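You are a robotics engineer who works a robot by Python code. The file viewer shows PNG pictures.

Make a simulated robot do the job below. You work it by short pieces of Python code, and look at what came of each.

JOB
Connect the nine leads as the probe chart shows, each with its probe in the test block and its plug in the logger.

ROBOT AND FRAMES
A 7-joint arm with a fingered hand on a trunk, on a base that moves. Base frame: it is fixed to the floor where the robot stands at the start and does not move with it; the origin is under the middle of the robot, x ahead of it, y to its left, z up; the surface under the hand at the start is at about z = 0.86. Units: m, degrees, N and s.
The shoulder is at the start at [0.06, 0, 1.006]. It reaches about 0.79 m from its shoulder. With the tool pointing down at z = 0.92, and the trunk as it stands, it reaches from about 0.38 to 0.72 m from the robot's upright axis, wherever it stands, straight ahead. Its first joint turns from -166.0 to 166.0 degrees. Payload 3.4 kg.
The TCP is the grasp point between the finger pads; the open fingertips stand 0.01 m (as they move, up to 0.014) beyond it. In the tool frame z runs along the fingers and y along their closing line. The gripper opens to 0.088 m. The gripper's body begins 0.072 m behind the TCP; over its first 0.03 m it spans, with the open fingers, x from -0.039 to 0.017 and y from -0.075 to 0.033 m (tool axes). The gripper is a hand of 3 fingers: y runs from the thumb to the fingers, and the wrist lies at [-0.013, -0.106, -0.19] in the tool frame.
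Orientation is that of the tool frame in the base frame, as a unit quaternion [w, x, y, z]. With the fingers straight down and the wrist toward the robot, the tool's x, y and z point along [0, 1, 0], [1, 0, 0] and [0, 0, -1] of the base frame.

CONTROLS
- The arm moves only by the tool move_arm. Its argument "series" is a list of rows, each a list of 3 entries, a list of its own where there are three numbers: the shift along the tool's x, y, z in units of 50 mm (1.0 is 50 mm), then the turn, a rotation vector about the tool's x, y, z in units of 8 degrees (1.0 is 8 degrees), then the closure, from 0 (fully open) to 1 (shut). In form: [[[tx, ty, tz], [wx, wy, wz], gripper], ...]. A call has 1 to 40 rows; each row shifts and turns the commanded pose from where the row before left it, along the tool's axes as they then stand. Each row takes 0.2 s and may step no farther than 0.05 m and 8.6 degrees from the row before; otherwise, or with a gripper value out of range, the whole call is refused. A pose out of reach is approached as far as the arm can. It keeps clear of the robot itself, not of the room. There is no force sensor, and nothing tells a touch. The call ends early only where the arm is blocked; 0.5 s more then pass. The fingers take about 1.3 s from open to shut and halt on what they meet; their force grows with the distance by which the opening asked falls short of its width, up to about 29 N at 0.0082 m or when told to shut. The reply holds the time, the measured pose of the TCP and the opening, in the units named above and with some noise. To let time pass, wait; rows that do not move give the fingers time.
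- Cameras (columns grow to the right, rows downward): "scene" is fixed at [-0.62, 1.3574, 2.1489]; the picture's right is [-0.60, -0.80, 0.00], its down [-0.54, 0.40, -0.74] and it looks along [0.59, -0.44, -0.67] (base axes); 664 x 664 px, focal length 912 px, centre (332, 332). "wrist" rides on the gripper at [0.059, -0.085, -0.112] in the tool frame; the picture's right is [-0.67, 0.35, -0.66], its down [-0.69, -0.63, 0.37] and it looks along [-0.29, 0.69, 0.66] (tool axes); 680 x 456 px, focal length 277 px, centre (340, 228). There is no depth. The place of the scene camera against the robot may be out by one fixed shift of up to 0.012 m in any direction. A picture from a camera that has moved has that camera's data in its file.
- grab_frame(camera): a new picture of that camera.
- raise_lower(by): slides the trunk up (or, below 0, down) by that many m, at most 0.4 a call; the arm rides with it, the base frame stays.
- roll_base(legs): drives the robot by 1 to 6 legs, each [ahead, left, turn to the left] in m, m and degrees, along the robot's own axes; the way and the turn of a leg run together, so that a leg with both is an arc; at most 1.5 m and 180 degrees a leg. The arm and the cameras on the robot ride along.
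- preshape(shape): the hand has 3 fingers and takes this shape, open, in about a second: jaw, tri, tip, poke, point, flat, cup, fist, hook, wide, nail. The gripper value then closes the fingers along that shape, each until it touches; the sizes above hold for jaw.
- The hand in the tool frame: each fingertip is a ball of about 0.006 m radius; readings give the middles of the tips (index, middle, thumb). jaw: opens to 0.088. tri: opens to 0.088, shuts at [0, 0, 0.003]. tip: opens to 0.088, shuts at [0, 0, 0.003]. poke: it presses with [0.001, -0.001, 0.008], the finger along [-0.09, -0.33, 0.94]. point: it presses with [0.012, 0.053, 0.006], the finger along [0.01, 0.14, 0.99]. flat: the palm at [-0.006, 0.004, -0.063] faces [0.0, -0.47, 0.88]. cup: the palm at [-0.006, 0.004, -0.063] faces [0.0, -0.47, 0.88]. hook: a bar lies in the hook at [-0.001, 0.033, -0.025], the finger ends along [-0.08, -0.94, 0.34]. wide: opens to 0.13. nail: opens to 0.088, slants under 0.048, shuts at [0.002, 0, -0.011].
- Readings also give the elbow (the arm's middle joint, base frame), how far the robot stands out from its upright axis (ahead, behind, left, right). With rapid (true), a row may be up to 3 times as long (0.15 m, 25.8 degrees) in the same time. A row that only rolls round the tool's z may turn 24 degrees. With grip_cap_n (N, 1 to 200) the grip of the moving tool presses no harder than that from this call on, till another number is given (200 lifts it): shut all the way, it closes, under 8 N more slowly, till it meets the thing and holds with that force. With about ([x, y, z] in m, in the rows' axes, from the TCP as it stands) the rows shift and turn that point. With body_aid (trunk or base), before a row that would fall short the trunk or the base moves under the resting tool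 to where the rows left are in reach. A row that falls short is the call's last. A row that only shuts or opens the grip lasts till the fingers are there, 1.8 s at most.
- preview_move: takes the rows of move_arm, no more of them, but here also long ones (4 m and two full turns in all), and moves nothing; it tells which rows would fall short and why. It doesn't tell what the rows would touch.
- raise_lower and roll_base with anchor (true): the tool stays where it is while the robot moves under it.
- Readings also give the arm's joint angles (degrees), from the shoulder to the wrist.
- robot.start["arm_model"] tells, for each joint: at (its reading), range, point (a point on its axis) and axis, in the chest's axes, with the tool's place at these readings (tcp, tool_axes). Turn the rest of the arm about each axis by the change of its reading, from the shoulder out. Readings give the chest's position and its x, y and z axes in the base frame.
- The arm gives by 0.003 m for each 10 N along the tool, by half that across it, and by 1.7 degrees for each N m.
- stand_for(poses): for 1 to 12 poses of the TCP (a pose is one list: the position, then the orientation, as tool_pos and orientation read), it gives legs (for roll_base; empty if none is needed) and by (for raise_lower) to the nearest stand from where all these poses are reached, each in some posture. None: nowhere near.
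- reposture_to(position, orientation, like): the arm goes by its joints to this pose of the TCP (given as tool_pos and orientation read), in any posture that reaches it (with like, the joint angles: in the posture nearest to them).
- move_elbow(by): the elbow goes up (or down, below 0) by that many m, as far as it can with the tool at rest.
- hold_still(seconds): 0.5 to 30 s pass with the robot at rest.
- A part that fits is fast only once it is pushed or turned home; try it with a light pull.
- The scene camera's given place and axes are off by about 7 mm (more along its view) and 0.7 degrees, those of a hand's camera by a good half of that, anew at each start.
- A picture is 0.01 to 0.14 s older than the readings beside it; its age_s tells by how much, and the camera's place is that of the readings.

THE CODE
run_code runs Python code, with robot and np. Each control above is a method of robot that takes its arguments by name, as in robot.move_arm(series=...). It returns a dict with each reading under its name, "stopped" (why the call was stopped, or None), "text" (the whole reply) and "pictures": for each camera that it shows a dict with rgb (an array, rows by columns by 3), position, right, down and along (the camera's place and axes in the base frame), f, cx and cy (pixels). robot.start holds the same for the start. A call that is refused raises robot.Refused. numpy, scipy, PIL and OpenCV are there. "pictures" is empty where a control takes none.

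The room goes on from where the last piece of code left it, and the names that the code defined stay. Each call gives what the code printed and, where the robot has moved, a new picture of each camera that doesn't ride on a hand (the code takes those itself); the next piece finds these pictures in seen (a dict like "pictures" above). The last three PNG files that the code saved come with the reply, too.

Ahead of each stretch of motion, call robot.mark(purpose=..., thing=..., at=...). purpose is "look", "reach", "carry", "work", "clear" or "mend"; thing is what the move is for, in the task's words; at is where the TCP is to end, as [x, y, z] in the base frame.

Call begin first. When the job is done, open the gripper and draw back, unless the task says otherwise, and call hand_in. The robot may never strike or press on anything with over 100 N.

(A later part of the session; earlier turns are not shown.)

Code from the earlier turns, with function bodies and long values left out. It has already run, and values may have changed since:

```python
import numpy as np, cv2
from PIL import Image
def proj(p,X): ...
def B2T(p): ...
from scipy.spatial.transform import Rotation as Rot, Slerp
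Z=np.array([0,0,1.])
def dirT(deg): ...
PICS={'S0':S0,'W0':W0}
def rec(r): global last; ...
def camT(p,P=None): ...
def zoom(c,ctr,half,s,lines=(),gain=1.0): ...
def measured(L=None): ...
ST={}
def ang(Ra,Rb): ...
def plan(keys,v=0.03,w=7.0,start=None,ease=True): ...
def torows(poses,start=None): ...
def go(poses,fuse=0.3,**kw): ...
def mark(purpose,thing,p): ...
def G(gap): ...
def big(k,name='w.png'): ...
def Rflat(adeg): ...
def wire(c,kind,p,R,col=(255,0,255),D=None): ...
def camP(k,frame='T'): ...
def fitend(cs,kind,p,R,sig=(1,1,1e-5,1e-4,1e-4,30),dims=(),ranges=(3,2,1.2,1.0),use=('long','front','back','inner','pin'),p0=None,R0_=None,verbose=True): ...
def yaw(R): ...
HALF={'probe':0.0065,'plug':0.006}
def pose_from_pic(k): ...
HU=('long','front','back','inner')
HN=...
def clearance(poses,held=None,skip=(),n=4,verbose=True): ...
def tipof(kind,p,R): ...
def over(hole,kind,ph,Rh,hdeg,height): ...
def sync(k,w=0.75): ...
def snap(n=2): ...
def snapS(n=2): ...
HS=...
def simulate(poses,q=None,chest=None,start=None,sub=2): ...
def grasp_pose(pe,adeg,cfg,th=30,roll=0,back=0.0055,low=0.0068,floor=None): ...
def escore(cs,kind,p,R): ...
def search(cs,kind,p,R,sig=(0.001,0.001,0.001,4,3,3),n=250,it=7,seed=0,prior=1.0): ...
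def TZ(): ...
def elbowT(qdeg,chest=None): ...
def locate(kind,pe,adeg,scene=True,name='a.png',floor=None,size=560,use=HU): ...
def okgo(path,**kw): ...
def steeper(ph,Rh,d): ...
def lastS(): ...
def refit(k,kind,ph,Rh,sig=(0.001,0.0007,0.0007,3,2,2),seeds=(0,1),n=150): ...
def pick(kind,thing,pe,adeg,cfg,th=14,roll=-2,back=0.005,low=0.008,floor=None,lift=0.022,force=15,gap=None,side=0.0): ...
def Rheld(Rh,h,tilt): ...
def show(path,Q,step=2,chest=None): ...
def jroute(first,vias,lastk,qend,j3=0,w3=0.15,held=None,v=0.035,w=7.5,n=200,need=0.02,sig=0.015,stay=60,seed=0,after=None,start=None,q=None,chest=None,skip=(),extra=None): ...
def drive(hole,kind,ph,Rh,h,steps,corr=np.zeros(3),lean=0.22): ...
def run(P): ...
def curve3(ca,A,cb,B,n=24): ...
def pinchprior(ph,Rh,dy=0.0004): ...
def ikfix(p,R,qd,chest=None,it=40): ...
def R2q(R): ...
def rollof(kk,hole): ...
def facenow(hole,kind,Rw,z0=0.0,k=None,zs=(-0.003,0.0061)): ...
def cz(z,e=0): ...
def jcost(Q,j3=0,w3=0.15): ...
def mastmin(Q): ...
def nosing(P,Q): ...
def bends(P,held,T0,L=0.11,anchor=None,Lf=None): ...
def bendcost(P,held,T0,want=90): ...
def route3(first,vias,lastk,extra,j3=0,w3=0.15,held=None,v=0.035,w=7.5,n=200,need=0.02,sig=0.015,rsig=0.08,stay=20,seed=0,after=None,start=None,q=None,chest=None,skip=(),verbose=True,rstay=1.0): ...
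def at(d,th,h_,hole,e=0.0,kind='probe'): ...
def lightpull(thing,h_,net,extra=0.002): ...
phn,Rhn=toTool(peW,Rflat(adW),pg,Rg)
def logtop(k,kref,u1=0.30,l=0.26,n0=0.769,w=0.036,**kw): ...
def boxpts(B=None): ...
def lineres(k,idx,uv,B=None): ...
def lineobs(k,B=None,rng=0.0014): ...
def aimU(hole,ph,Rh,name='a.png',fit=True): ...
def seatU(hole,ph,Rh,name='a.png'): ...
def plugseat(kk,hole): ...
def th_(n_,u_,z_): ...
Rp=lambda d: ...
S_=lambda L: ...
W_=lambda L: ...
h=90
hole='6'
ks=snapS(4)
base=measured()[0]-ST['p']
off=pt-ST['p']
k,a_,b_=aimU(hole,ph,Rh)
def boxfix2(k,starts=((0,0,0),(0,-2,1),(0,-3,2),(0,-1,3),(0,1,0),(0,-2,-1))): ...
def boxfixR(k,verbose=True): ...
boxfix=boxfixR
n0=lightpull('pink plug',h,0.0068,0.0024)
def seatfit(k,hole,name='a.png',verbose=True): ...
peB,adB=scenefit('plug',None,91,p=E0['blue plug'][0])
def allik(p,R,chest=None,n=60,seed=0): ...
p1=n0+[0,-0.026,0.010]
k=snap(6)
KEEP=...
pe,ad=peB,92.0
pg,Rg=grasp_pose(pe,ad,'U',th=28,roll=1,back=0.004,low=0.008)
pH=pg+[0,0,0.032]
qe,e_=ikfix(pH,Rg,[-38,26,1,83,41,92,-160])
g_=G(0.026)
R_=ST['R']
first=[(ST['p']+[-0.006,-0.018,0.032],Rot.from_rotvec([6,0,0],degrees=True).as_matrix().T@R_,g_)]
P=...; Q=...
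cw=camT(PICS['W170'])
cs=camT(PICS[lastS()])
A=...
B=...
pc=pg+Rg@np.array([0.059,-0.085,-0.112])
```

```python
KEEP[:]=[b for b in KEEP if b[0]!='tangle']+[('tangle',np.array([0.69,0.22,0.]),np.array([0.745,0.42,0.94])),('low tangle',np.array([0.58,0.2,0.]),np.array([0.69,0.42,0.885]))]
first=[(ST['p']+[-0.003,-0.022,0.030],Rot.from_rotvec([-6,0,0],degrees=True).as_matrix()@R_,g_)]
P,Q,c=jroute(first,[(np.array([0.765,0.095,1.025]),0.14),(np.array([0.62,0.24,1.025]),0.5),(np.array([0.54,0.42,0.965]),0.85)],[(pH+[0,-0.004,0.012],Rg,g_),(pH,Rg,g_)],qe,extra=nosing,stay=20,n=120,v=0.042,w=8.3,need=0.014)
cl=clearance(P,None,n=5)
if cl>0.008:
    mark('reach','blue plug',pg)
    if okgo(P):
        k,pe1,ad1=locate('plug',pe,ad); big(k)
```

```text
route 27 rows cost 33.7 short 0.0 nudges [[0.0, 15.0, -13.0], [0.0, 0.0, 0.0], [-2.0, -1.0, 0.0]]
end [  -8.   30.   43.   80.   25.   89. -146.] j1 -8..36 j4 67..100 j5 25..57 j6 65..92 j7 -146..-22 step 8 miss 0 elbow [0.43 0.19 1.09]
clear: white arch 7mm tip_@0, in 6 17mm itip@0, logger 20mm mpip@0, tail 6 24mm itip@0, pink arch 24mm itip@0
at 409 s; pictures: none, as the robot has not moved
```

```python
clearance(P[2:],None,n=3)
mark('reach','blue plug',pg)
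if okgo(P):
    k,pe1,ad1=locate('plug',pe,ad); big(k)
```

```text
clear: white arch 8mm tip_@0, in 6 23mm itip@0, tail 6 23mm itip@0
rows 27 err mm [-0.7  0.2  0.4] deg [-0.2  -0.22 -0.17] t 415.2 stopped None tcpT [0.5218 0.4978 0.8912] gap 0.0253 q [-7.0, 28.9, 43.1, 80.3, 25.2, 88.8, -145.7] baseT [0.221 0.147] 0.2 chest z 0.8778
W179 rings 0 pic-cmd [-0.3  1.4 -0.2] end [0.5226 0.5004 0.8656] 90.8 moved [-0.9  3.6] -1.2 score 154
at 415 s; pictures: scene, a.png, w.png
```

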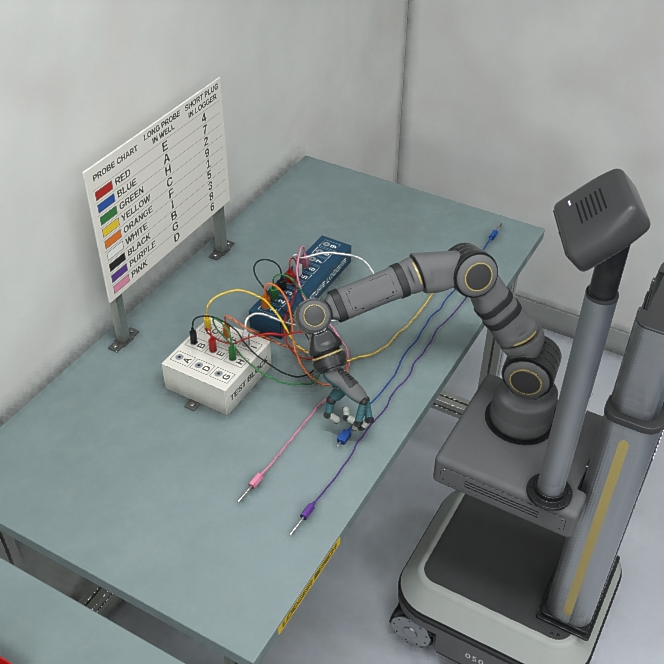

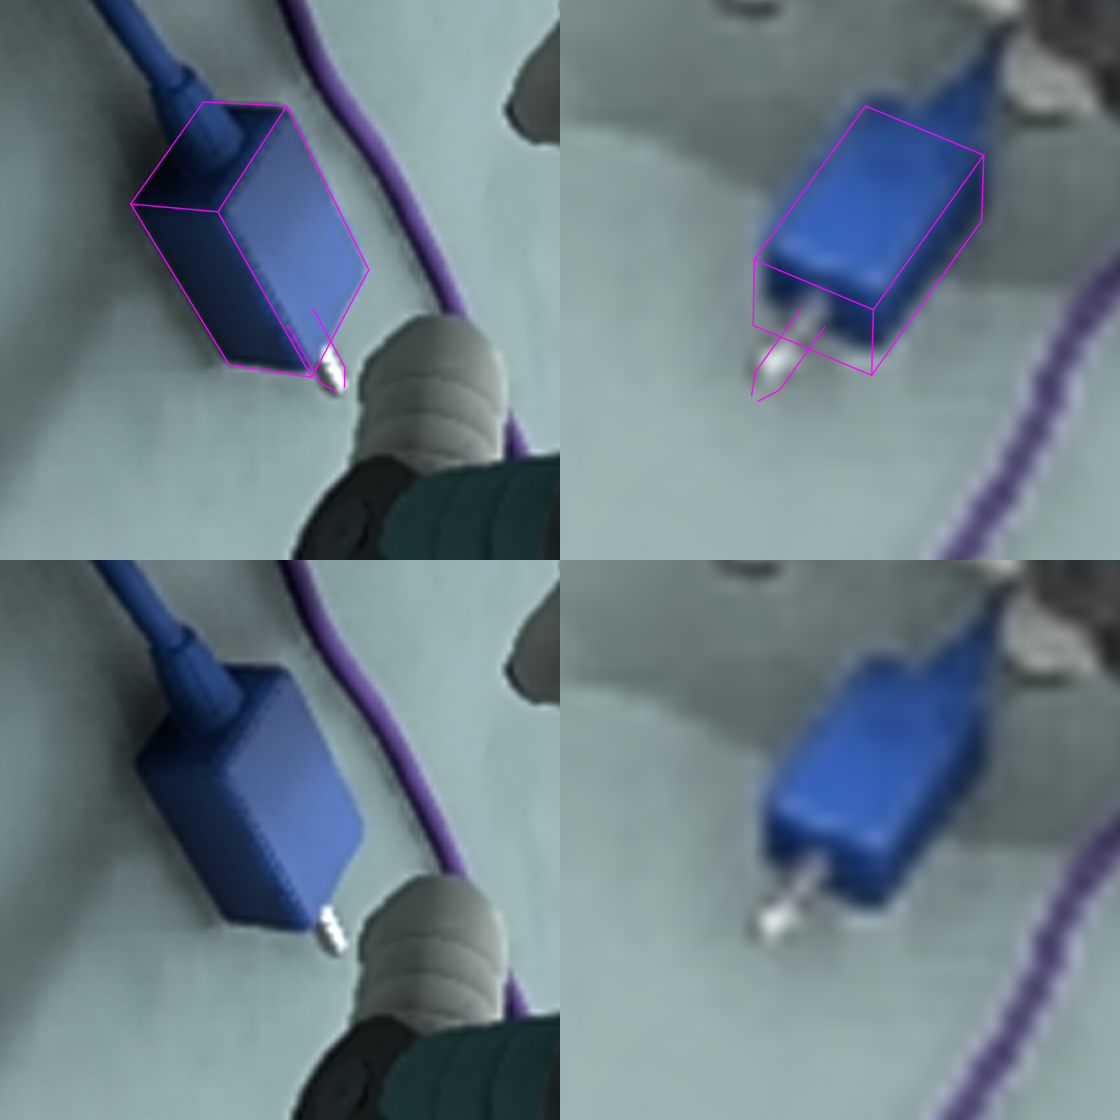

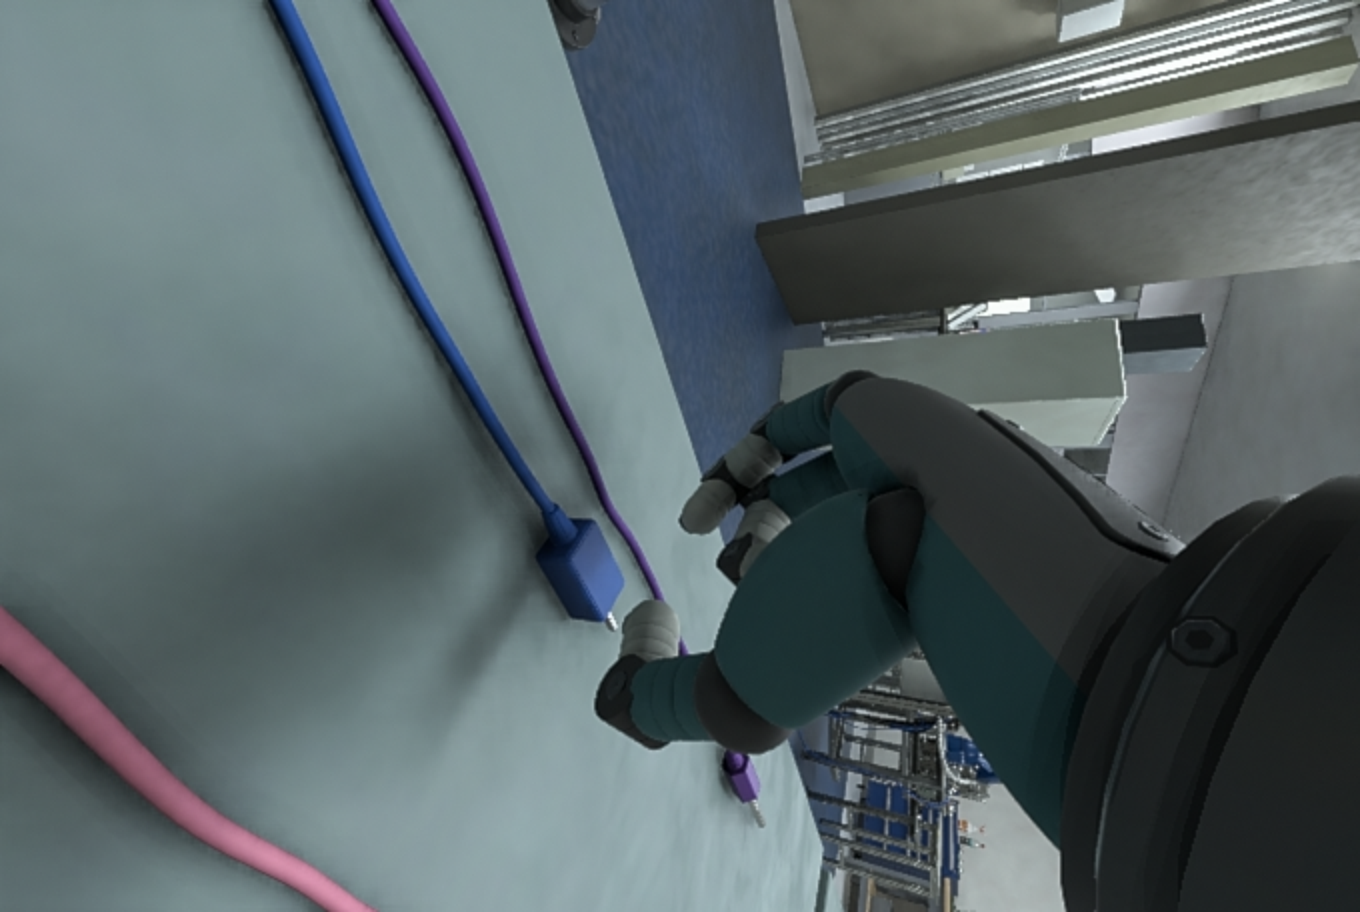

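```python
cw=camP(k); z0=TZ()+HALF['plug']; p_w=np.array([0.5226,0.5004,z0]); d=p_w-cw['position']; d/=-d[2]
for dz in (-0.004,-0.003,-0.002,-0.001,0,0.001,0.002,0.003,0.004):
    p0_=p_w-d*dz; p_,R_=fitend([cw],'plug',p0_,Rflat(ad1),use=HU,ranges=(2,1.2,1),sig=(0.002,0.002,1e-5,1e-4,1e-4,3),verbose=False); print(dz,p_.round(4),round(yaw(R_),1),round(escore([cw],'plug',p_,R_),1))
print(pe1,measured()[0],ST['p'])
```

```text
-0.004 [0.5192 0.5043 0.8616] 87.8 45.5
-0.003 [0.52   0.5034 0.8626] 88.5 108.6
-0.002 [0.5208 0.5024 0.8636] 89.8 152.8
-0.001 [0.5217 0.5014 0.8646] 90.6 160.4
0 [0.5226 0.5004 0.8656] 90.7 153.7
0.001 [0.5235 0.4995 0.8666] 90.7 112.9
0.002 [0.5243 0.4986 0.8676] 91.1 82.7
0.003 [0.5252 0.4976 0.8686] 92.5 53.2
0.004 [0.5261 0.4966 0.8696] 93.5 45.5
[0.52269321 0.49984223 0.86555171] [0.52204415 0.49901307 0.89070214] [0.52240164 0.49971122 0.89031486]
at 415 s; pictures: none, as the robot has not moved
```

```python
pe1=np.array([0.5222,0.5003,z0]); ad1=90.7
res=pick('plug','blue plug',pe1,ad1,'U',th=28,roll=1,back=0.004,low=0.0078,force=20,gap=0.023,side=0.0005)
def inhandU(k,name='a.png'):
    cw=camP(k,'tool'); outs=[]
    for d in (-6,0,6):
        a,b=steeper(phn+[0.001,-0.001,0],Rhn,d)
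        for s_ in (0,1):
            a2,b2,sc=search([cw],'plug',a,b,sig=(0.0012,0.001,0.0012,5,5,4),n=200,it=7,seed=s_); outs.append((sc,a2,b2))
    outs.sort(key=lambda t:-t[0])
    for sc,a2,b2 in outs[:4]: print((a2*1e3).round(1),b2[:,0].round(3),b2[:,1].round(3),'tip',(tipof('plug',a2,b2)*1e3).round(1),round(sc))
    sc,a2,b2=outs[0]; Image.fromarray(np.hstack([zoom(cw,proj(cw,a2),45,7,w_,1.5) for w_ in (wire(cw,'plug',a2,b2),())])).save(name); return a2,b2
if res:
    k=snap(5); ph,Rh=inhandU(k); big(k)
```

```text
rows 5 err mm [-0.1  0.5  1.3] deg [ 0.18 -0.    0.13] t 417.6 stopped None tcpT [0.5207 0.5021 0.8601] gap 0.0126 q [-6.6, 30.0, 42.9, 85.1, 25.2, 83.4, -148.3] baseT [0.221 0.147] 0.2 chest z 0.8778
shut: [[0.0029, 0.0108, -0.0098], [-0.0064, -0.0027, -0.0438], [0.0016, -0.0142, -0.0114]]
rows 4 err mm [ 0.3 -1.1  0.9] deg [0.17 0.01 0.14] t 418.9 stopped None tcpT [0.5219 0.5009 0.8814] gap 0.0103 q [-6.5, 29.0, 43.4, 82.3, 25.6, 86.5, -146.3] baseT [0.221 0.147] 0.2 chest z 0.8778
lifted: [[0.0012, 0.0102, -0.0105], [-0.0067, -0.0017, -0.0492], [0.0016, -0.0142, -0.0114]]
[-1.2 -1.4 -7.8] [-0.889 -0.013  0.459] [0.002 0.999 0.034] tip [-26.1  -1.8   5. ] 82
[-1.2 -1.5 -8. ] [-0.889 -0.017  0.458] [-0.002  0.999  0.034] tip [-26.   -2.    4.8] 82
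[-0.9 -1.9 -8.3] [-0.887 -0.014  0.461] [0.   1.   0.03] tip [-25.7  -2.3   4.6] 81
[-1.  -1.5 -7.8] [-0.88  -0.006  0.476] [0.003 1.    0.019] tip [-25.6  -1.7   5.4] 79
at 419 s; pictures: scene, a.png, w.png
```

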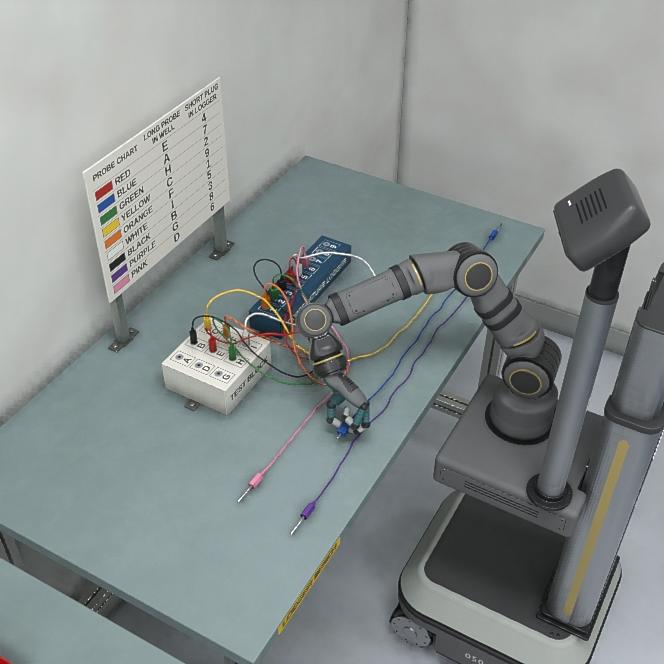

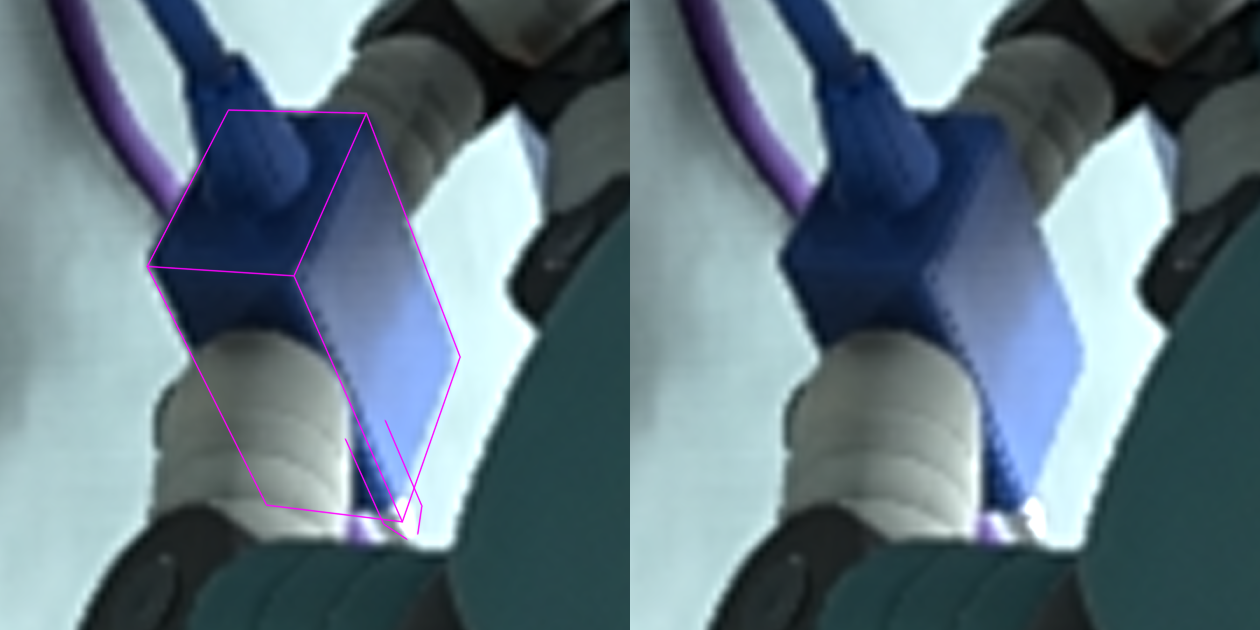

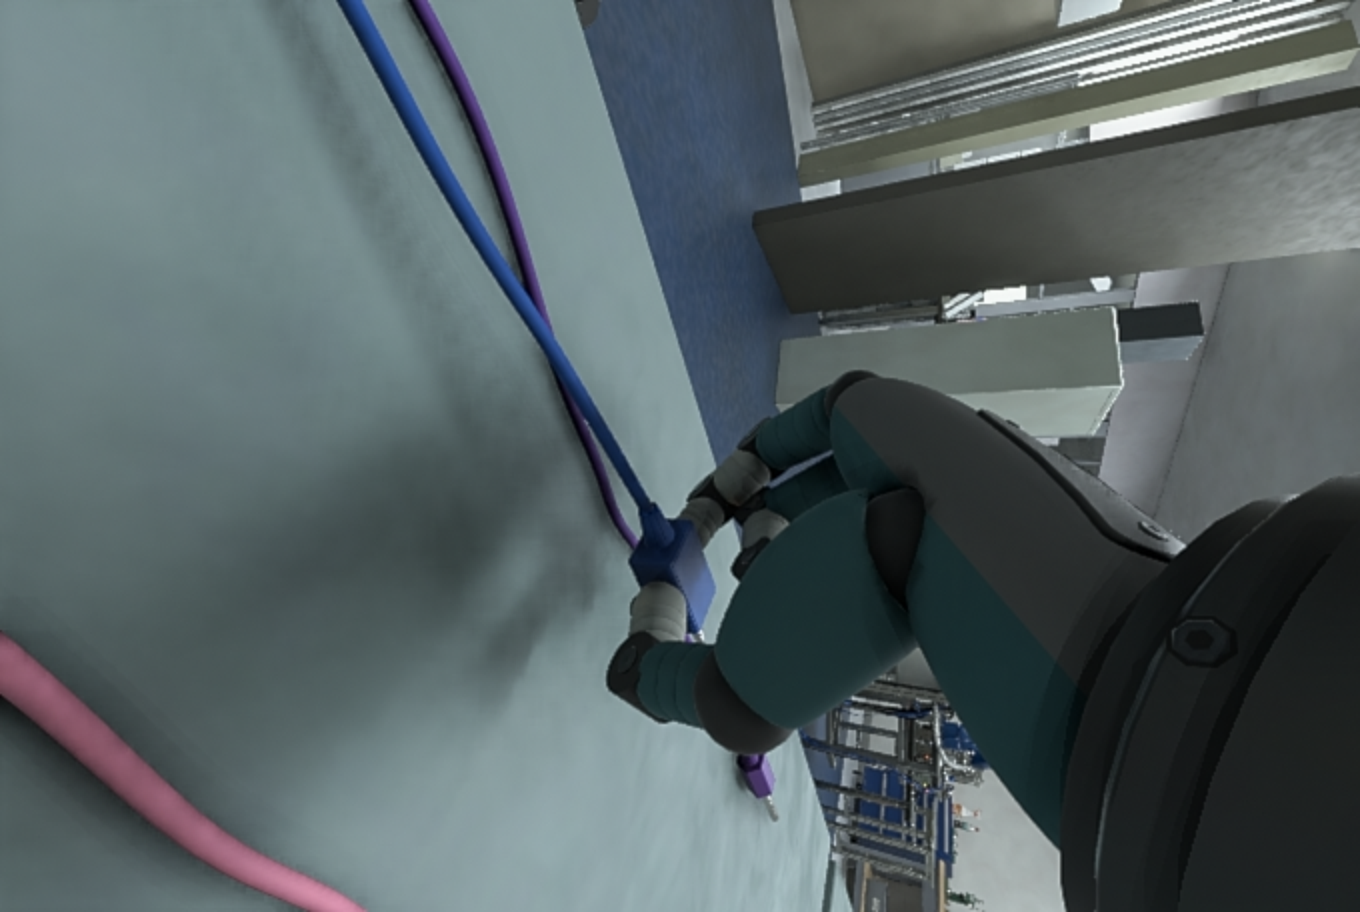

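```python
ph,Rh=pinchprior(ph,Rh); HELD=('plug',ph,Rh); h=90; hole='7'; print((ph*1e3).round(1),Rh[:,0].round(3),ang(ST['R'],Rheld(Rh,-90,90)))
p4,R4=over(hole,'plug',ph,Rh,h,0.016); p4=p4+[0,-0.016,0]
vias=[(np.array([0.535,0.455,0.930]),Rheld(Rh,-118,88)),(np.array([0.570,0.335,0.965]),Rheld(Rh,-180,82)),(np.array([0.605,0.170,0.970]),Rheld(Rh,-238,74)),(np.array([0.700,0.040,0.975]),Rheld(Rh,-265,48))]
lastk=[(p4+[-0.012,-0.034,0.016],Rheld(Rh,h,10),1.0),(p4,R4,1.0)]
aft=plan([over(hole,'plug',ph,Rh,h,-0.02)+(1.0,)],start=(p4,R4,1.0))
P,Q,c=route3([],vias,lastk,nosing,j3=15,held=HELD,after=aft,rsig=0.06,n=200,v=0.03,w=7,need=0.015,stay=40,rstay=3)
clearance(P,HELD,n=5); show(P,Q[:len(P)],3)
print(robot.preview_move(series=torows(P[:40]))['text'][:200])
```

```text
[-1.2 -1.8 -7.8] [-0.888 -0.031  0.458] 2.345520190410156
route 36 rows cost 39.6 extra 0.0 short 0.0 nudges [[-3.0, -5.0, -1.0], [-14.0, -0.0, 1.0], [4.0, -29.0, 19.0], [-6.0, 5.0, 1.0]] [ 9.  6. 17. 10.]
end [ 37.  38.  17.  74.  65.  65. -32.] j1 -6..42 j4 61..125 j5 26..65 j6 54..86 j7 -144..-24 step 9 miss 0 elbow [0.44 0.04 1.06] mast 0.13
clear: logger 16mm pin@35, white arch 17mm body@24, table 22mm body@0, in 6 32mm body@35, tail 6 37mm body@35
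[0.527 0.477 0.908] h 72 dip 69 [  -4.   19.   41.   87.   29.   84. -133.] [0.39 0.18 1.12]
[0.534 0.441 0.933] h 45 dip 72 [   2.    5.   38.   94.   35.   81. -122.] [0.33 0.17 1.14]
[0.541 0.407 0.947] h 26 dip 73 [   7.   -8.   33.  104.   42.   77. -113.] [0.28 0.17 1.14]
[0.548 0.372 0.958] h 10 dip 73 [  11.  -19.   28.  111.   46.   72. -102.] [0.23 0.18 1.13]
[0.558 0.327 0.967] h -2 dip 73 [ 16. -29.  24. 118.  48.  68. -91.] [0.19 0.19 1.12]
[0.569 0.273 0.977] h -10 dip 73 [ 22. -36.  19. 123.  48.  64. -81.] [0.17 0.21 1.11]
[0.585 0.21  0.985] h -13 dip 73 [ 30. -40.  16. 125.  47.  60. -71.] [0.16 0.23 1.1 ]
[0.614 0.131 0.989] h -8 dip 73 [ 37. -34.  12. 123.  47.  54. -66.] [0.19 0.23 1.11]
[0.666 0.059 0.98 ] h 43 dip 77 [ 41. -11.   9. 107.  47.  59. -61.] [0.27 0.16 1.14]
[0.737 0.047 0.973] h 84 dip 62 [ 40.  13.  10.  84.  48.  67. -44.] [0.36 0.09 1.12]
[0.801 0.057 0.969] h 90 dip 43 [ 38.  33.  11.  63.  53.  73. -27.] [0.42 0.05 1.08]
[0.825 0.096 0.951] h 90 dip 27 [ 38.  38.  16.  67.  63.  69. -26.] [0.44 0.04 1.06]
every row is in reach
fingertips at the last pose, as now bent (base frame): [[0.726, 0.421, 0.958], [0.731, 0.381, 0.968], [0.704, 0.41, 0.958]]
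at 419 s; pictures: scene
```

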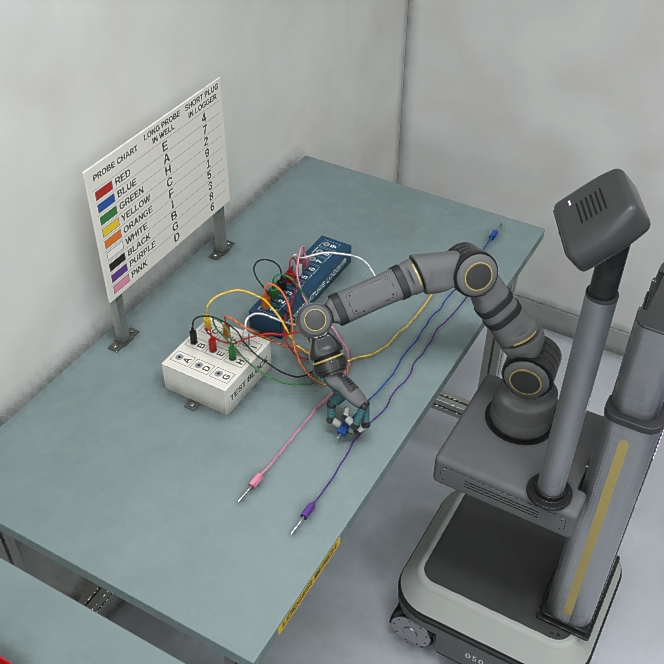

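```python
mark('carry','blue plug',over(hole,'plug',ph,Rh,h,-0.014)[0]); okgo(P)
def checkU():
    global k,a_,b_,ks
    k=snap(5); boxfix(k); a_,b_=refit(k,'plug',ph,Rh); big(k); ks=snapS(4)
    pt,Rt=pose_from_pic(k); print('pic-cmd',((pt-ST['p'])*1e3).round(1),last['fingertips'])
    cw=camP(k,'tool'); Image.fromarray(np.hstack([zoom(cw,proj(cw,a_),45,7,w_,1.5) for w_ in (wire(cw,'plug',a_,b_),())])).save('a.png')
    Image.fromarray(PICS[ks]['rgb']).crop((150,170,560,480)).resize((1435,1085),Image.BICUBIC).save('s.png')
checkU()
```

```text
rows 36 err mm [ 0.7 -1.2  1.5] deg [-0.2   0.25  0.14] t 428.0 stopped None tcpT [0.8256 0.0938 0.9533] gap 0.0102 q [65.5, 74.5, 97.5, 65.9, -23.9, 57.3, 13.1] baseT [0.221 0.147] 0.2 chest z 0.8768
W181 lines 336 dT [ 0.65 -1.22  0.96]
  in hand [-0.7 -1.8 -8. ] [-0.884 -0.014  0.468] tip [-25.4  -2.2   5.1] 100
  in hand [-0.7 -1.7 -7.9] [-0.884 -0.015  0.467] tip [-25.4  -2.2   5.2] 99
pic-cmd [ 1.3 -1.2  1.4] [[0.0012, 0.0102, -0.0105], [-0.0067, -0.0017, -0.0492], [0.0016, -0.0142, -0.0114]]
at 428 s; pictures: scene, w.png, a.png, s.png
```

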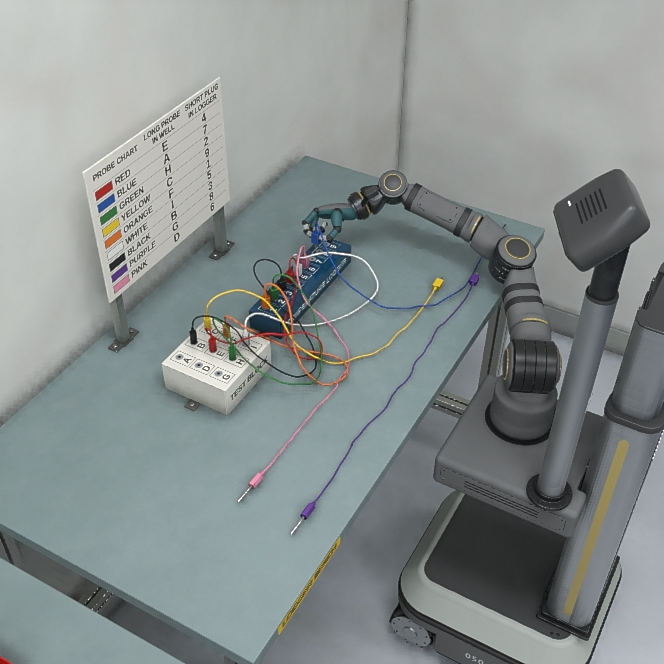

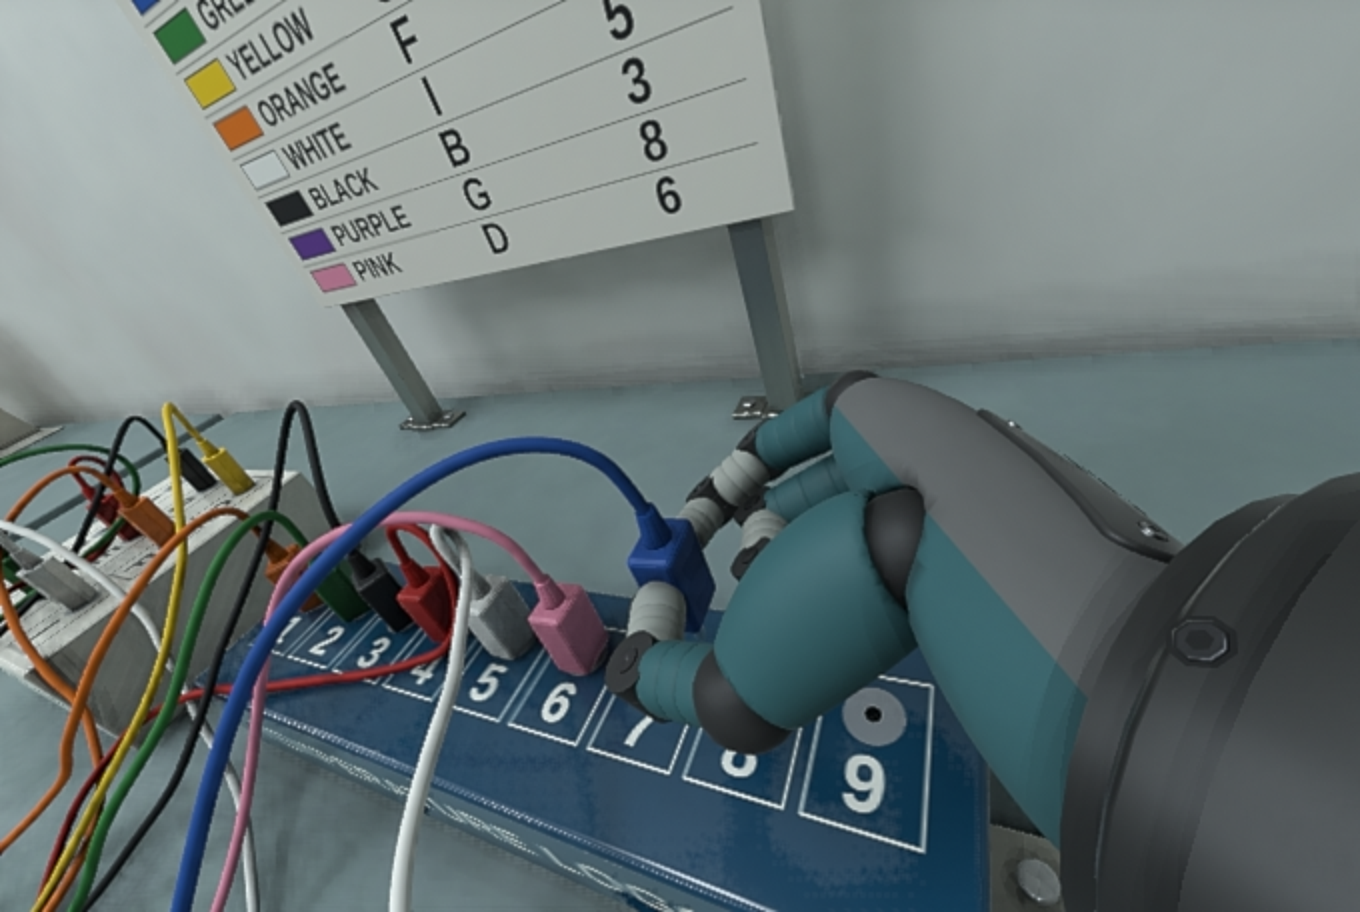

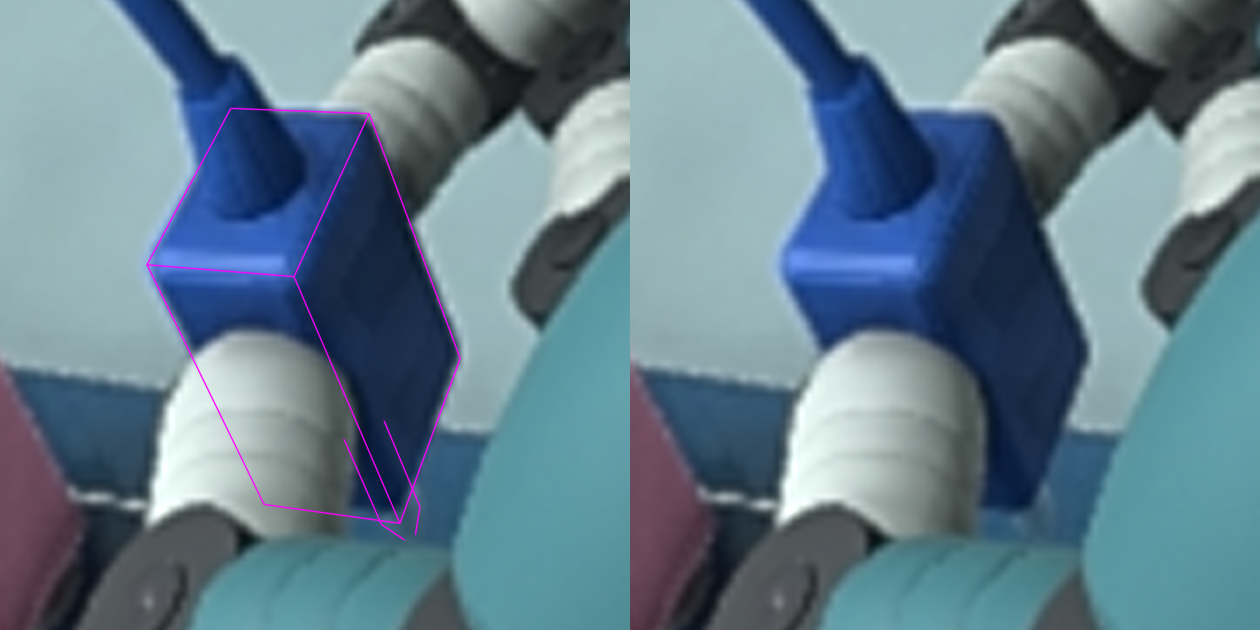

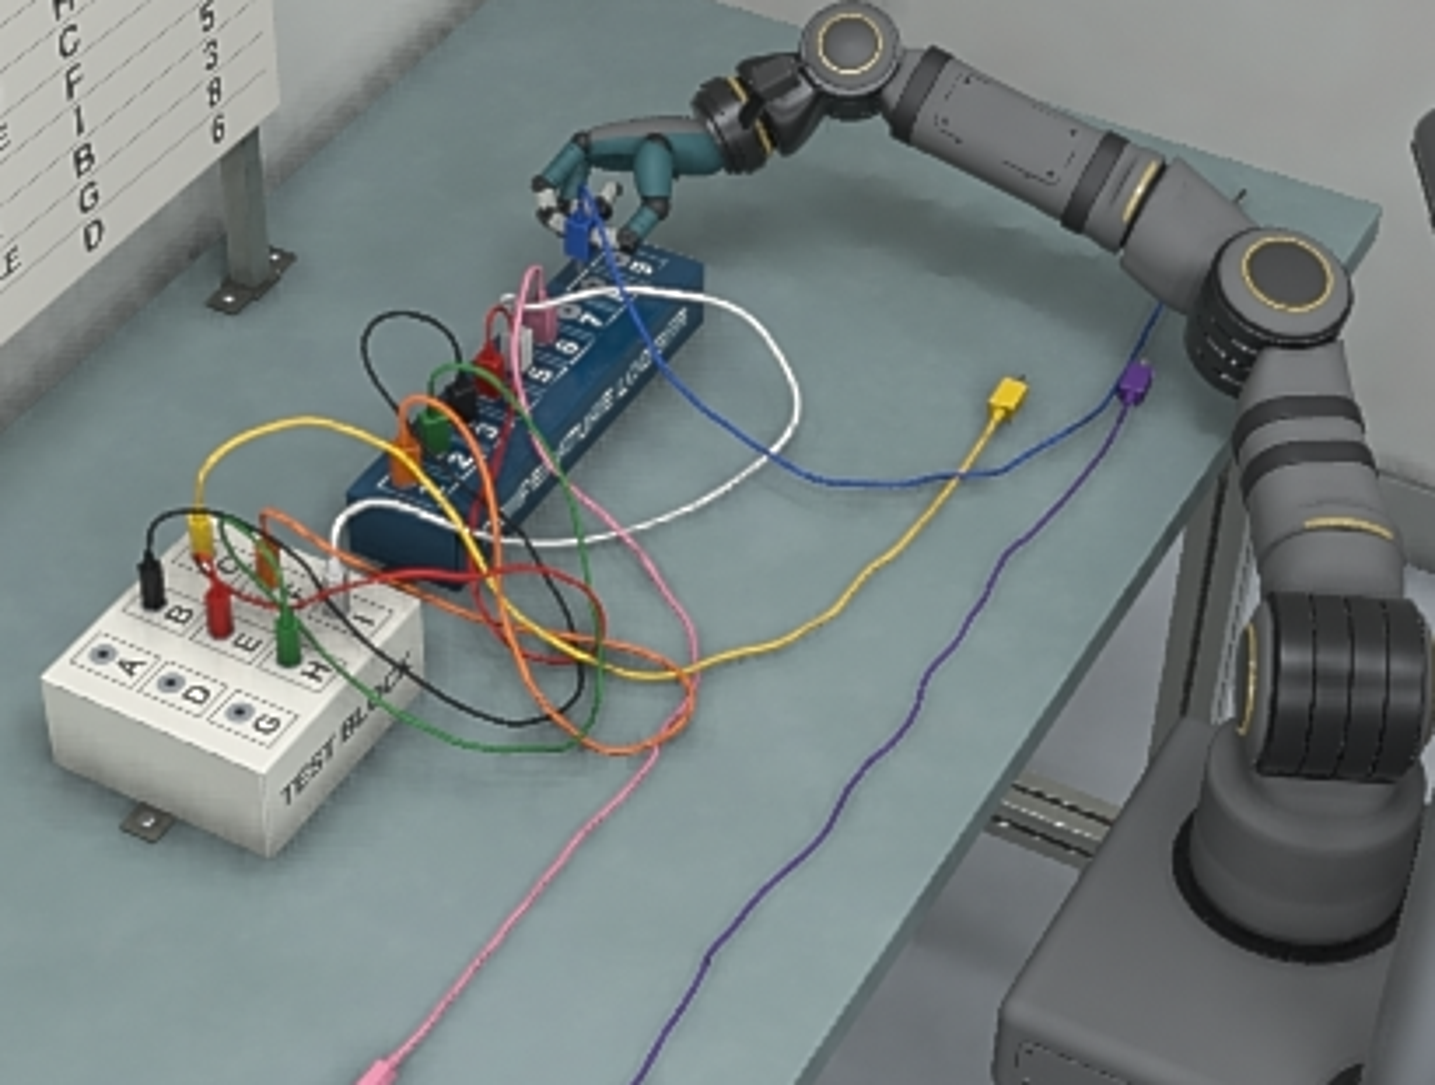

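```python
ph,Rh=a_,b_; HELD=('plug',ph,Rh); sync(k,0.9)
print('elbow now',elbowT(last['joint angles']).round(3),B2T(last['elbow']).round(3) if 'elbow' in last else list(last.keys()))
p5,R5=over(hole,'plug',ph,Rh,h,0.0025)
path=plan([(p5+[0,-0.006,0.005],R5,1.0),(p5,R5,1.0)],v=0.008)
Pd=drive(hole,'plug',ph,Rh,h,[(0.0065,0.002,0.5),(0.0105,0.006,2.5),(0.0142,0.0095,4)])
Q,w_=simulate(path+Pd); print([elbowT(q).round(3).tolist() for q in Q[::2]],Q[-1].round())
```

```text
elbow now [ 0.419 -0.066  0.951] [ 0.419 -0.066  0.951]
[[0.417, -0.068, 0.951], [0.414, -0.069, 0.951], [0.413, -0.07, 0.95], [0.412, -0.072, 0.947]] [ 68.  75.  94.  75. -27.  50.  14.]
at 428 s; pictures: none, as the robot has not moved
```

```python
clearance(path,HELD,n=4); okgo(path,fuse=0); print('elbow',B2T(last['elbow']).round(3))
k,a_,b_=aimU(hole,ph,Rh)
```

```text
clear: logger 2mm pin@4, white arch 9mm tip_@4, in 6 15mm body@4, tail 6 21mm body@4
rows 5 err mm [-1.3  2.4 -1.4] deg [-0.01 -0.02  0.17] t 430.2 stopped None tcpT [0.8236 0.1133 0.936 ] gap 0.0102 q [67.1, 74.5, 96.0, 72.4, -24.3, 52.3, 14.7] baseT [0.221 0.147] 0.2 chest z 0.8768
elbow [ 0.411 -0.07   0.953]
W182 lines 264 dT [ 0.61 -1.36  0.78]
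  in hand [-0.4 -2.1 -8.3] [-0.885 -0.014  0.466] tip [-25.1  -2.5   4.7] 95
  in hand [-0.4 -2.1 -8.3] [-0.884 -0.008  0.467] tip [-25.1  -2.3   4.7] 95
  in hand [-0.4 -2.1 -8.3] [-0.884 -0.012  0.467] tip [-25.1  -2.4   4.8] 96
W182 pic-cmd [-0.5  1.6 -0.9] meas-cmd [-1.3  2.4 -1.4] tip - hole [-0.7  1.4  2. ] axis [ 0.004 -0.    -1.   ] theta 27.8
at 430 s; pictures: scene, a.png
```

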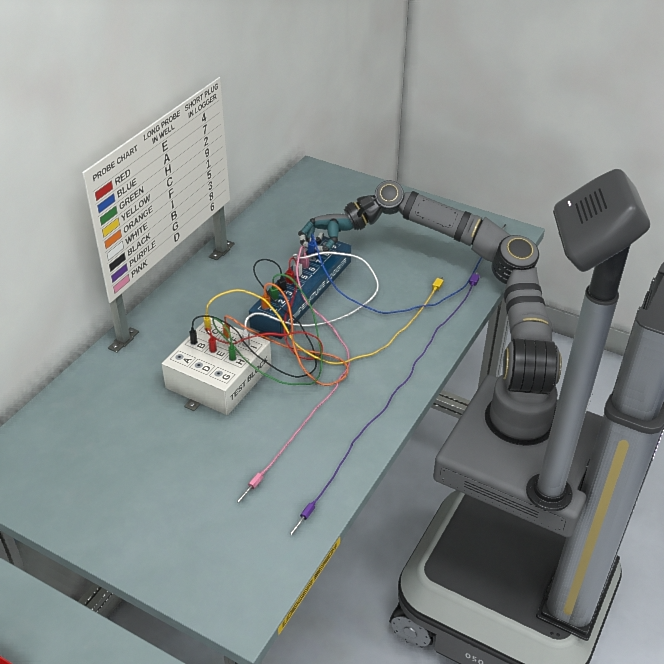

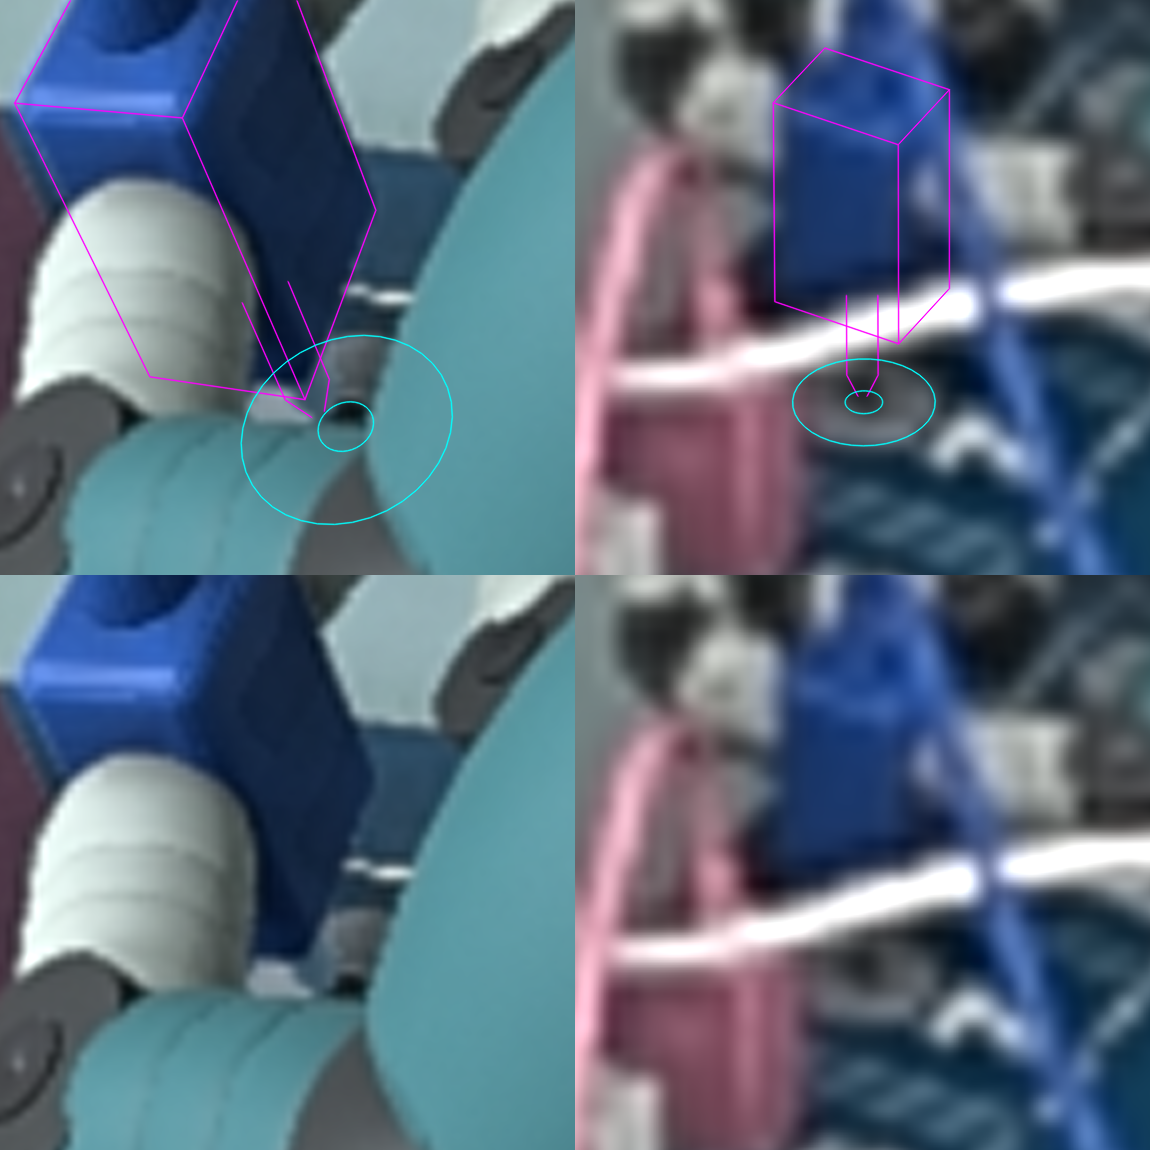

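```python
def enterU(thing,zs):
    global ph,Rh,HELD,base,off,k,a_,b_
    ph,Rh=a_,b_; HELD=('plug',ph,Rh); base=measured()[0]-ST['p']; pt,Rt=pose_from_pic(k); off=pt-ST['p']; print('base',(base*1e3).round(1),'off',(off*1e3).round(1))
    P=[(over(hole,'plug',ph,Rh,h,z_)[0]-off,over(hole,'plug',ph,Rh,h,z_)[1],1.0) for z_ in zs]
    mark('work',thing,P[-1][0]); run(P)
    k,a_,b_=aimU(hole,ph,Rh)
enterU('blue plug',(0.002,0.0015,0.0,-0.003,-0.0057))
```

```text
base [-1.3  2.4 -1.4] off [-0.5  1.6 -0.9]
lag [-1.6  2.   0.6] [-0.04 -0.27  0.22] t 431.6 stopped None tcpT [0.8248 0.1117 0.9305] gap 0.0102 q [67.3, 75.2, 95.7, 72.8, -24.4, 51.9, 13.9] baseT [0.221 0.147] 0.2 chest z 0.8769
[[0.0012, 0.0102, -0.0105], [-0.0067, -0.0017, -0.0492], [0.0016, -0.0142, -0.0114]]
W183 lines 229 dT [ 1.12 -0.61  0.7 ]
  in hand [-0.2 -2.3 -8.6] [-0.879 -0.011  0.477] tip [-24.8  -2.6   4.7] 91
  in hand [-0.2 -2.3 -8.7] [-0.879 -0.01   0.477] tip [-24.7  -2.6   4.7] 91
  in hand [-0.2 -2.3 -8.5] [-0.879 -0.011  0.476] tip [-24.8  -2.6   4.8] 90
W183 pic-cmd [-1.   1.9  0.7] meas-cmd [-1.6  2.   0.6] tip - hole [-0.6  0.4 -3.8] axis [ 0.005  0.011 -1.   ] theta 28.5
at 432 s; pictures: scene, a.png
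```

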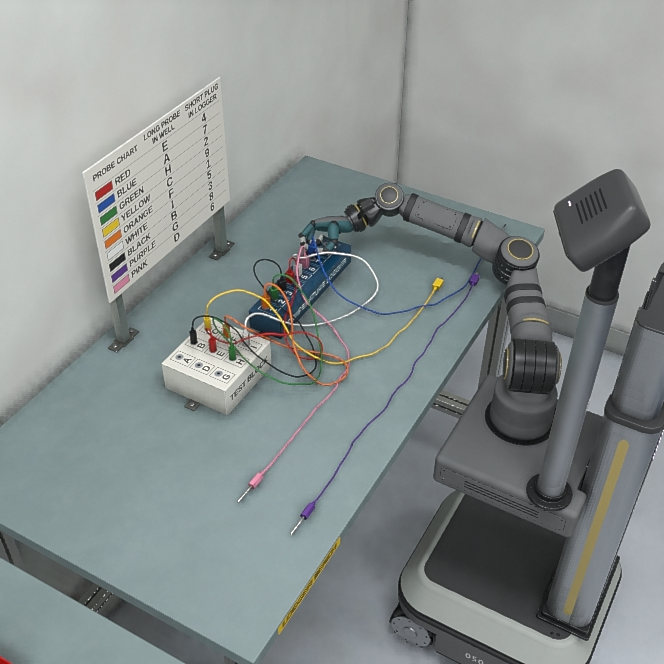

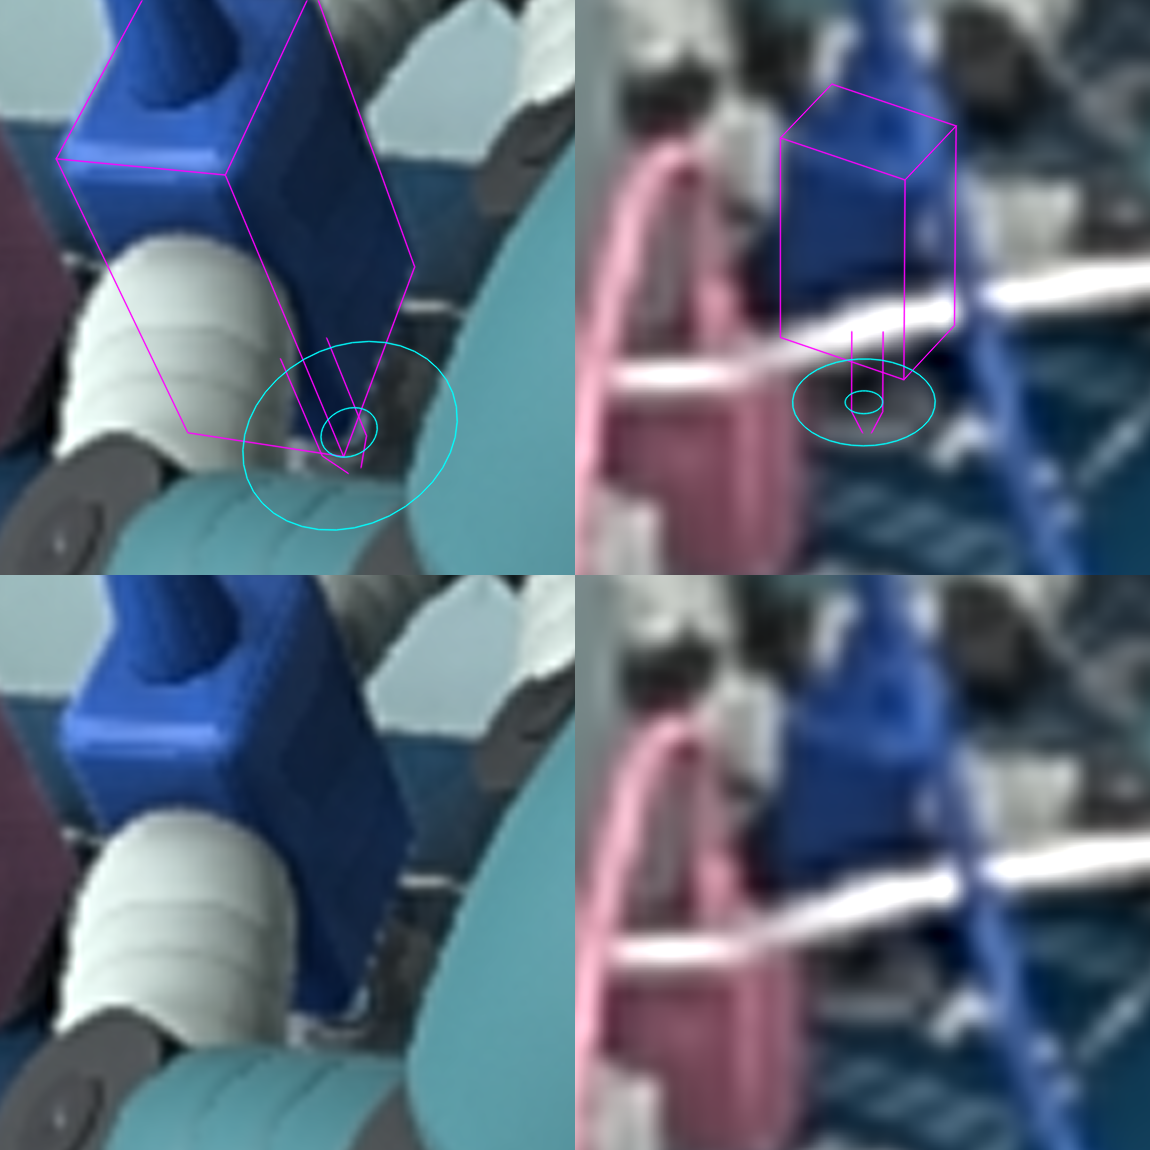

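```python
STEPS=[(0.0065,0.002,0.5),(0.008,0.0045,1.5),(0.0105,0.006,2.5),(0.013,0.0065,3.5),(0.0142,0.007,4),(0.0142,0.0085,4)]
P=drive(hole,'plug',ph,Rh,h,STEPS,-off)
mark('work','blue plug',P[-1][0]); run(P); print('elbow',B2T(last['elbow']).round(3))
k=snap(6); boxfix(k); seatfit(k,hole); print('pic-cmd-off',((pose_from_pic(k)[0]-ST['p']-off)*1e3).round(1),'meas-cmd-base',((measured()[0]-ST['p']-base)*1e3).round(1)); big(k)
```

```text
lag [-1.2  0.   4.4] [ 0.35 -0.17 -0.  ] t 433.2 stopped None tcpT [0.8245 0.1111 0.9164] gap 0.0106 q [67.4, 74.0, 94.0, 73.8, -25.9, 51.0, 13.2] baseT [0.221 0.147] 0.2 chest z 0.8772
[[0.0012, 0.0102, -0.0105], [-0.0067, -0.0017, -0.0492], [0.0039, -0.0143, -0.0114]]
elbow [ 0.409 -0.068  0.951]
W184 lines 237 dT [ 0.14 -0.21  0.93]
 face - hole [-0.4  0.7  0.5] top [-0.5  0.1  0.5] [ 0.001  0.024 -1.   ] 82
 face - hole [-0.3  0.8  0.4] top [-0.4  0.2  0.4] [ 0.004  0.025 -1.   ] 82
 face - hole [-0.4  0.7  0.4] top [-0.4  0.2  0.4] [-0.001  0.021 -1.   ] 82
 face - hole [-0.4  0.8  0.4] top [-0.4  0.2  0.4] [ 0.001  0.022 -1.   ] 82
pic-cmd-off [-0.3 -1.4  5.8] meas-cmd-base [ 0.2 -2.3  5.7]
at 433 s; pictures: scene, a.png, w.png
```

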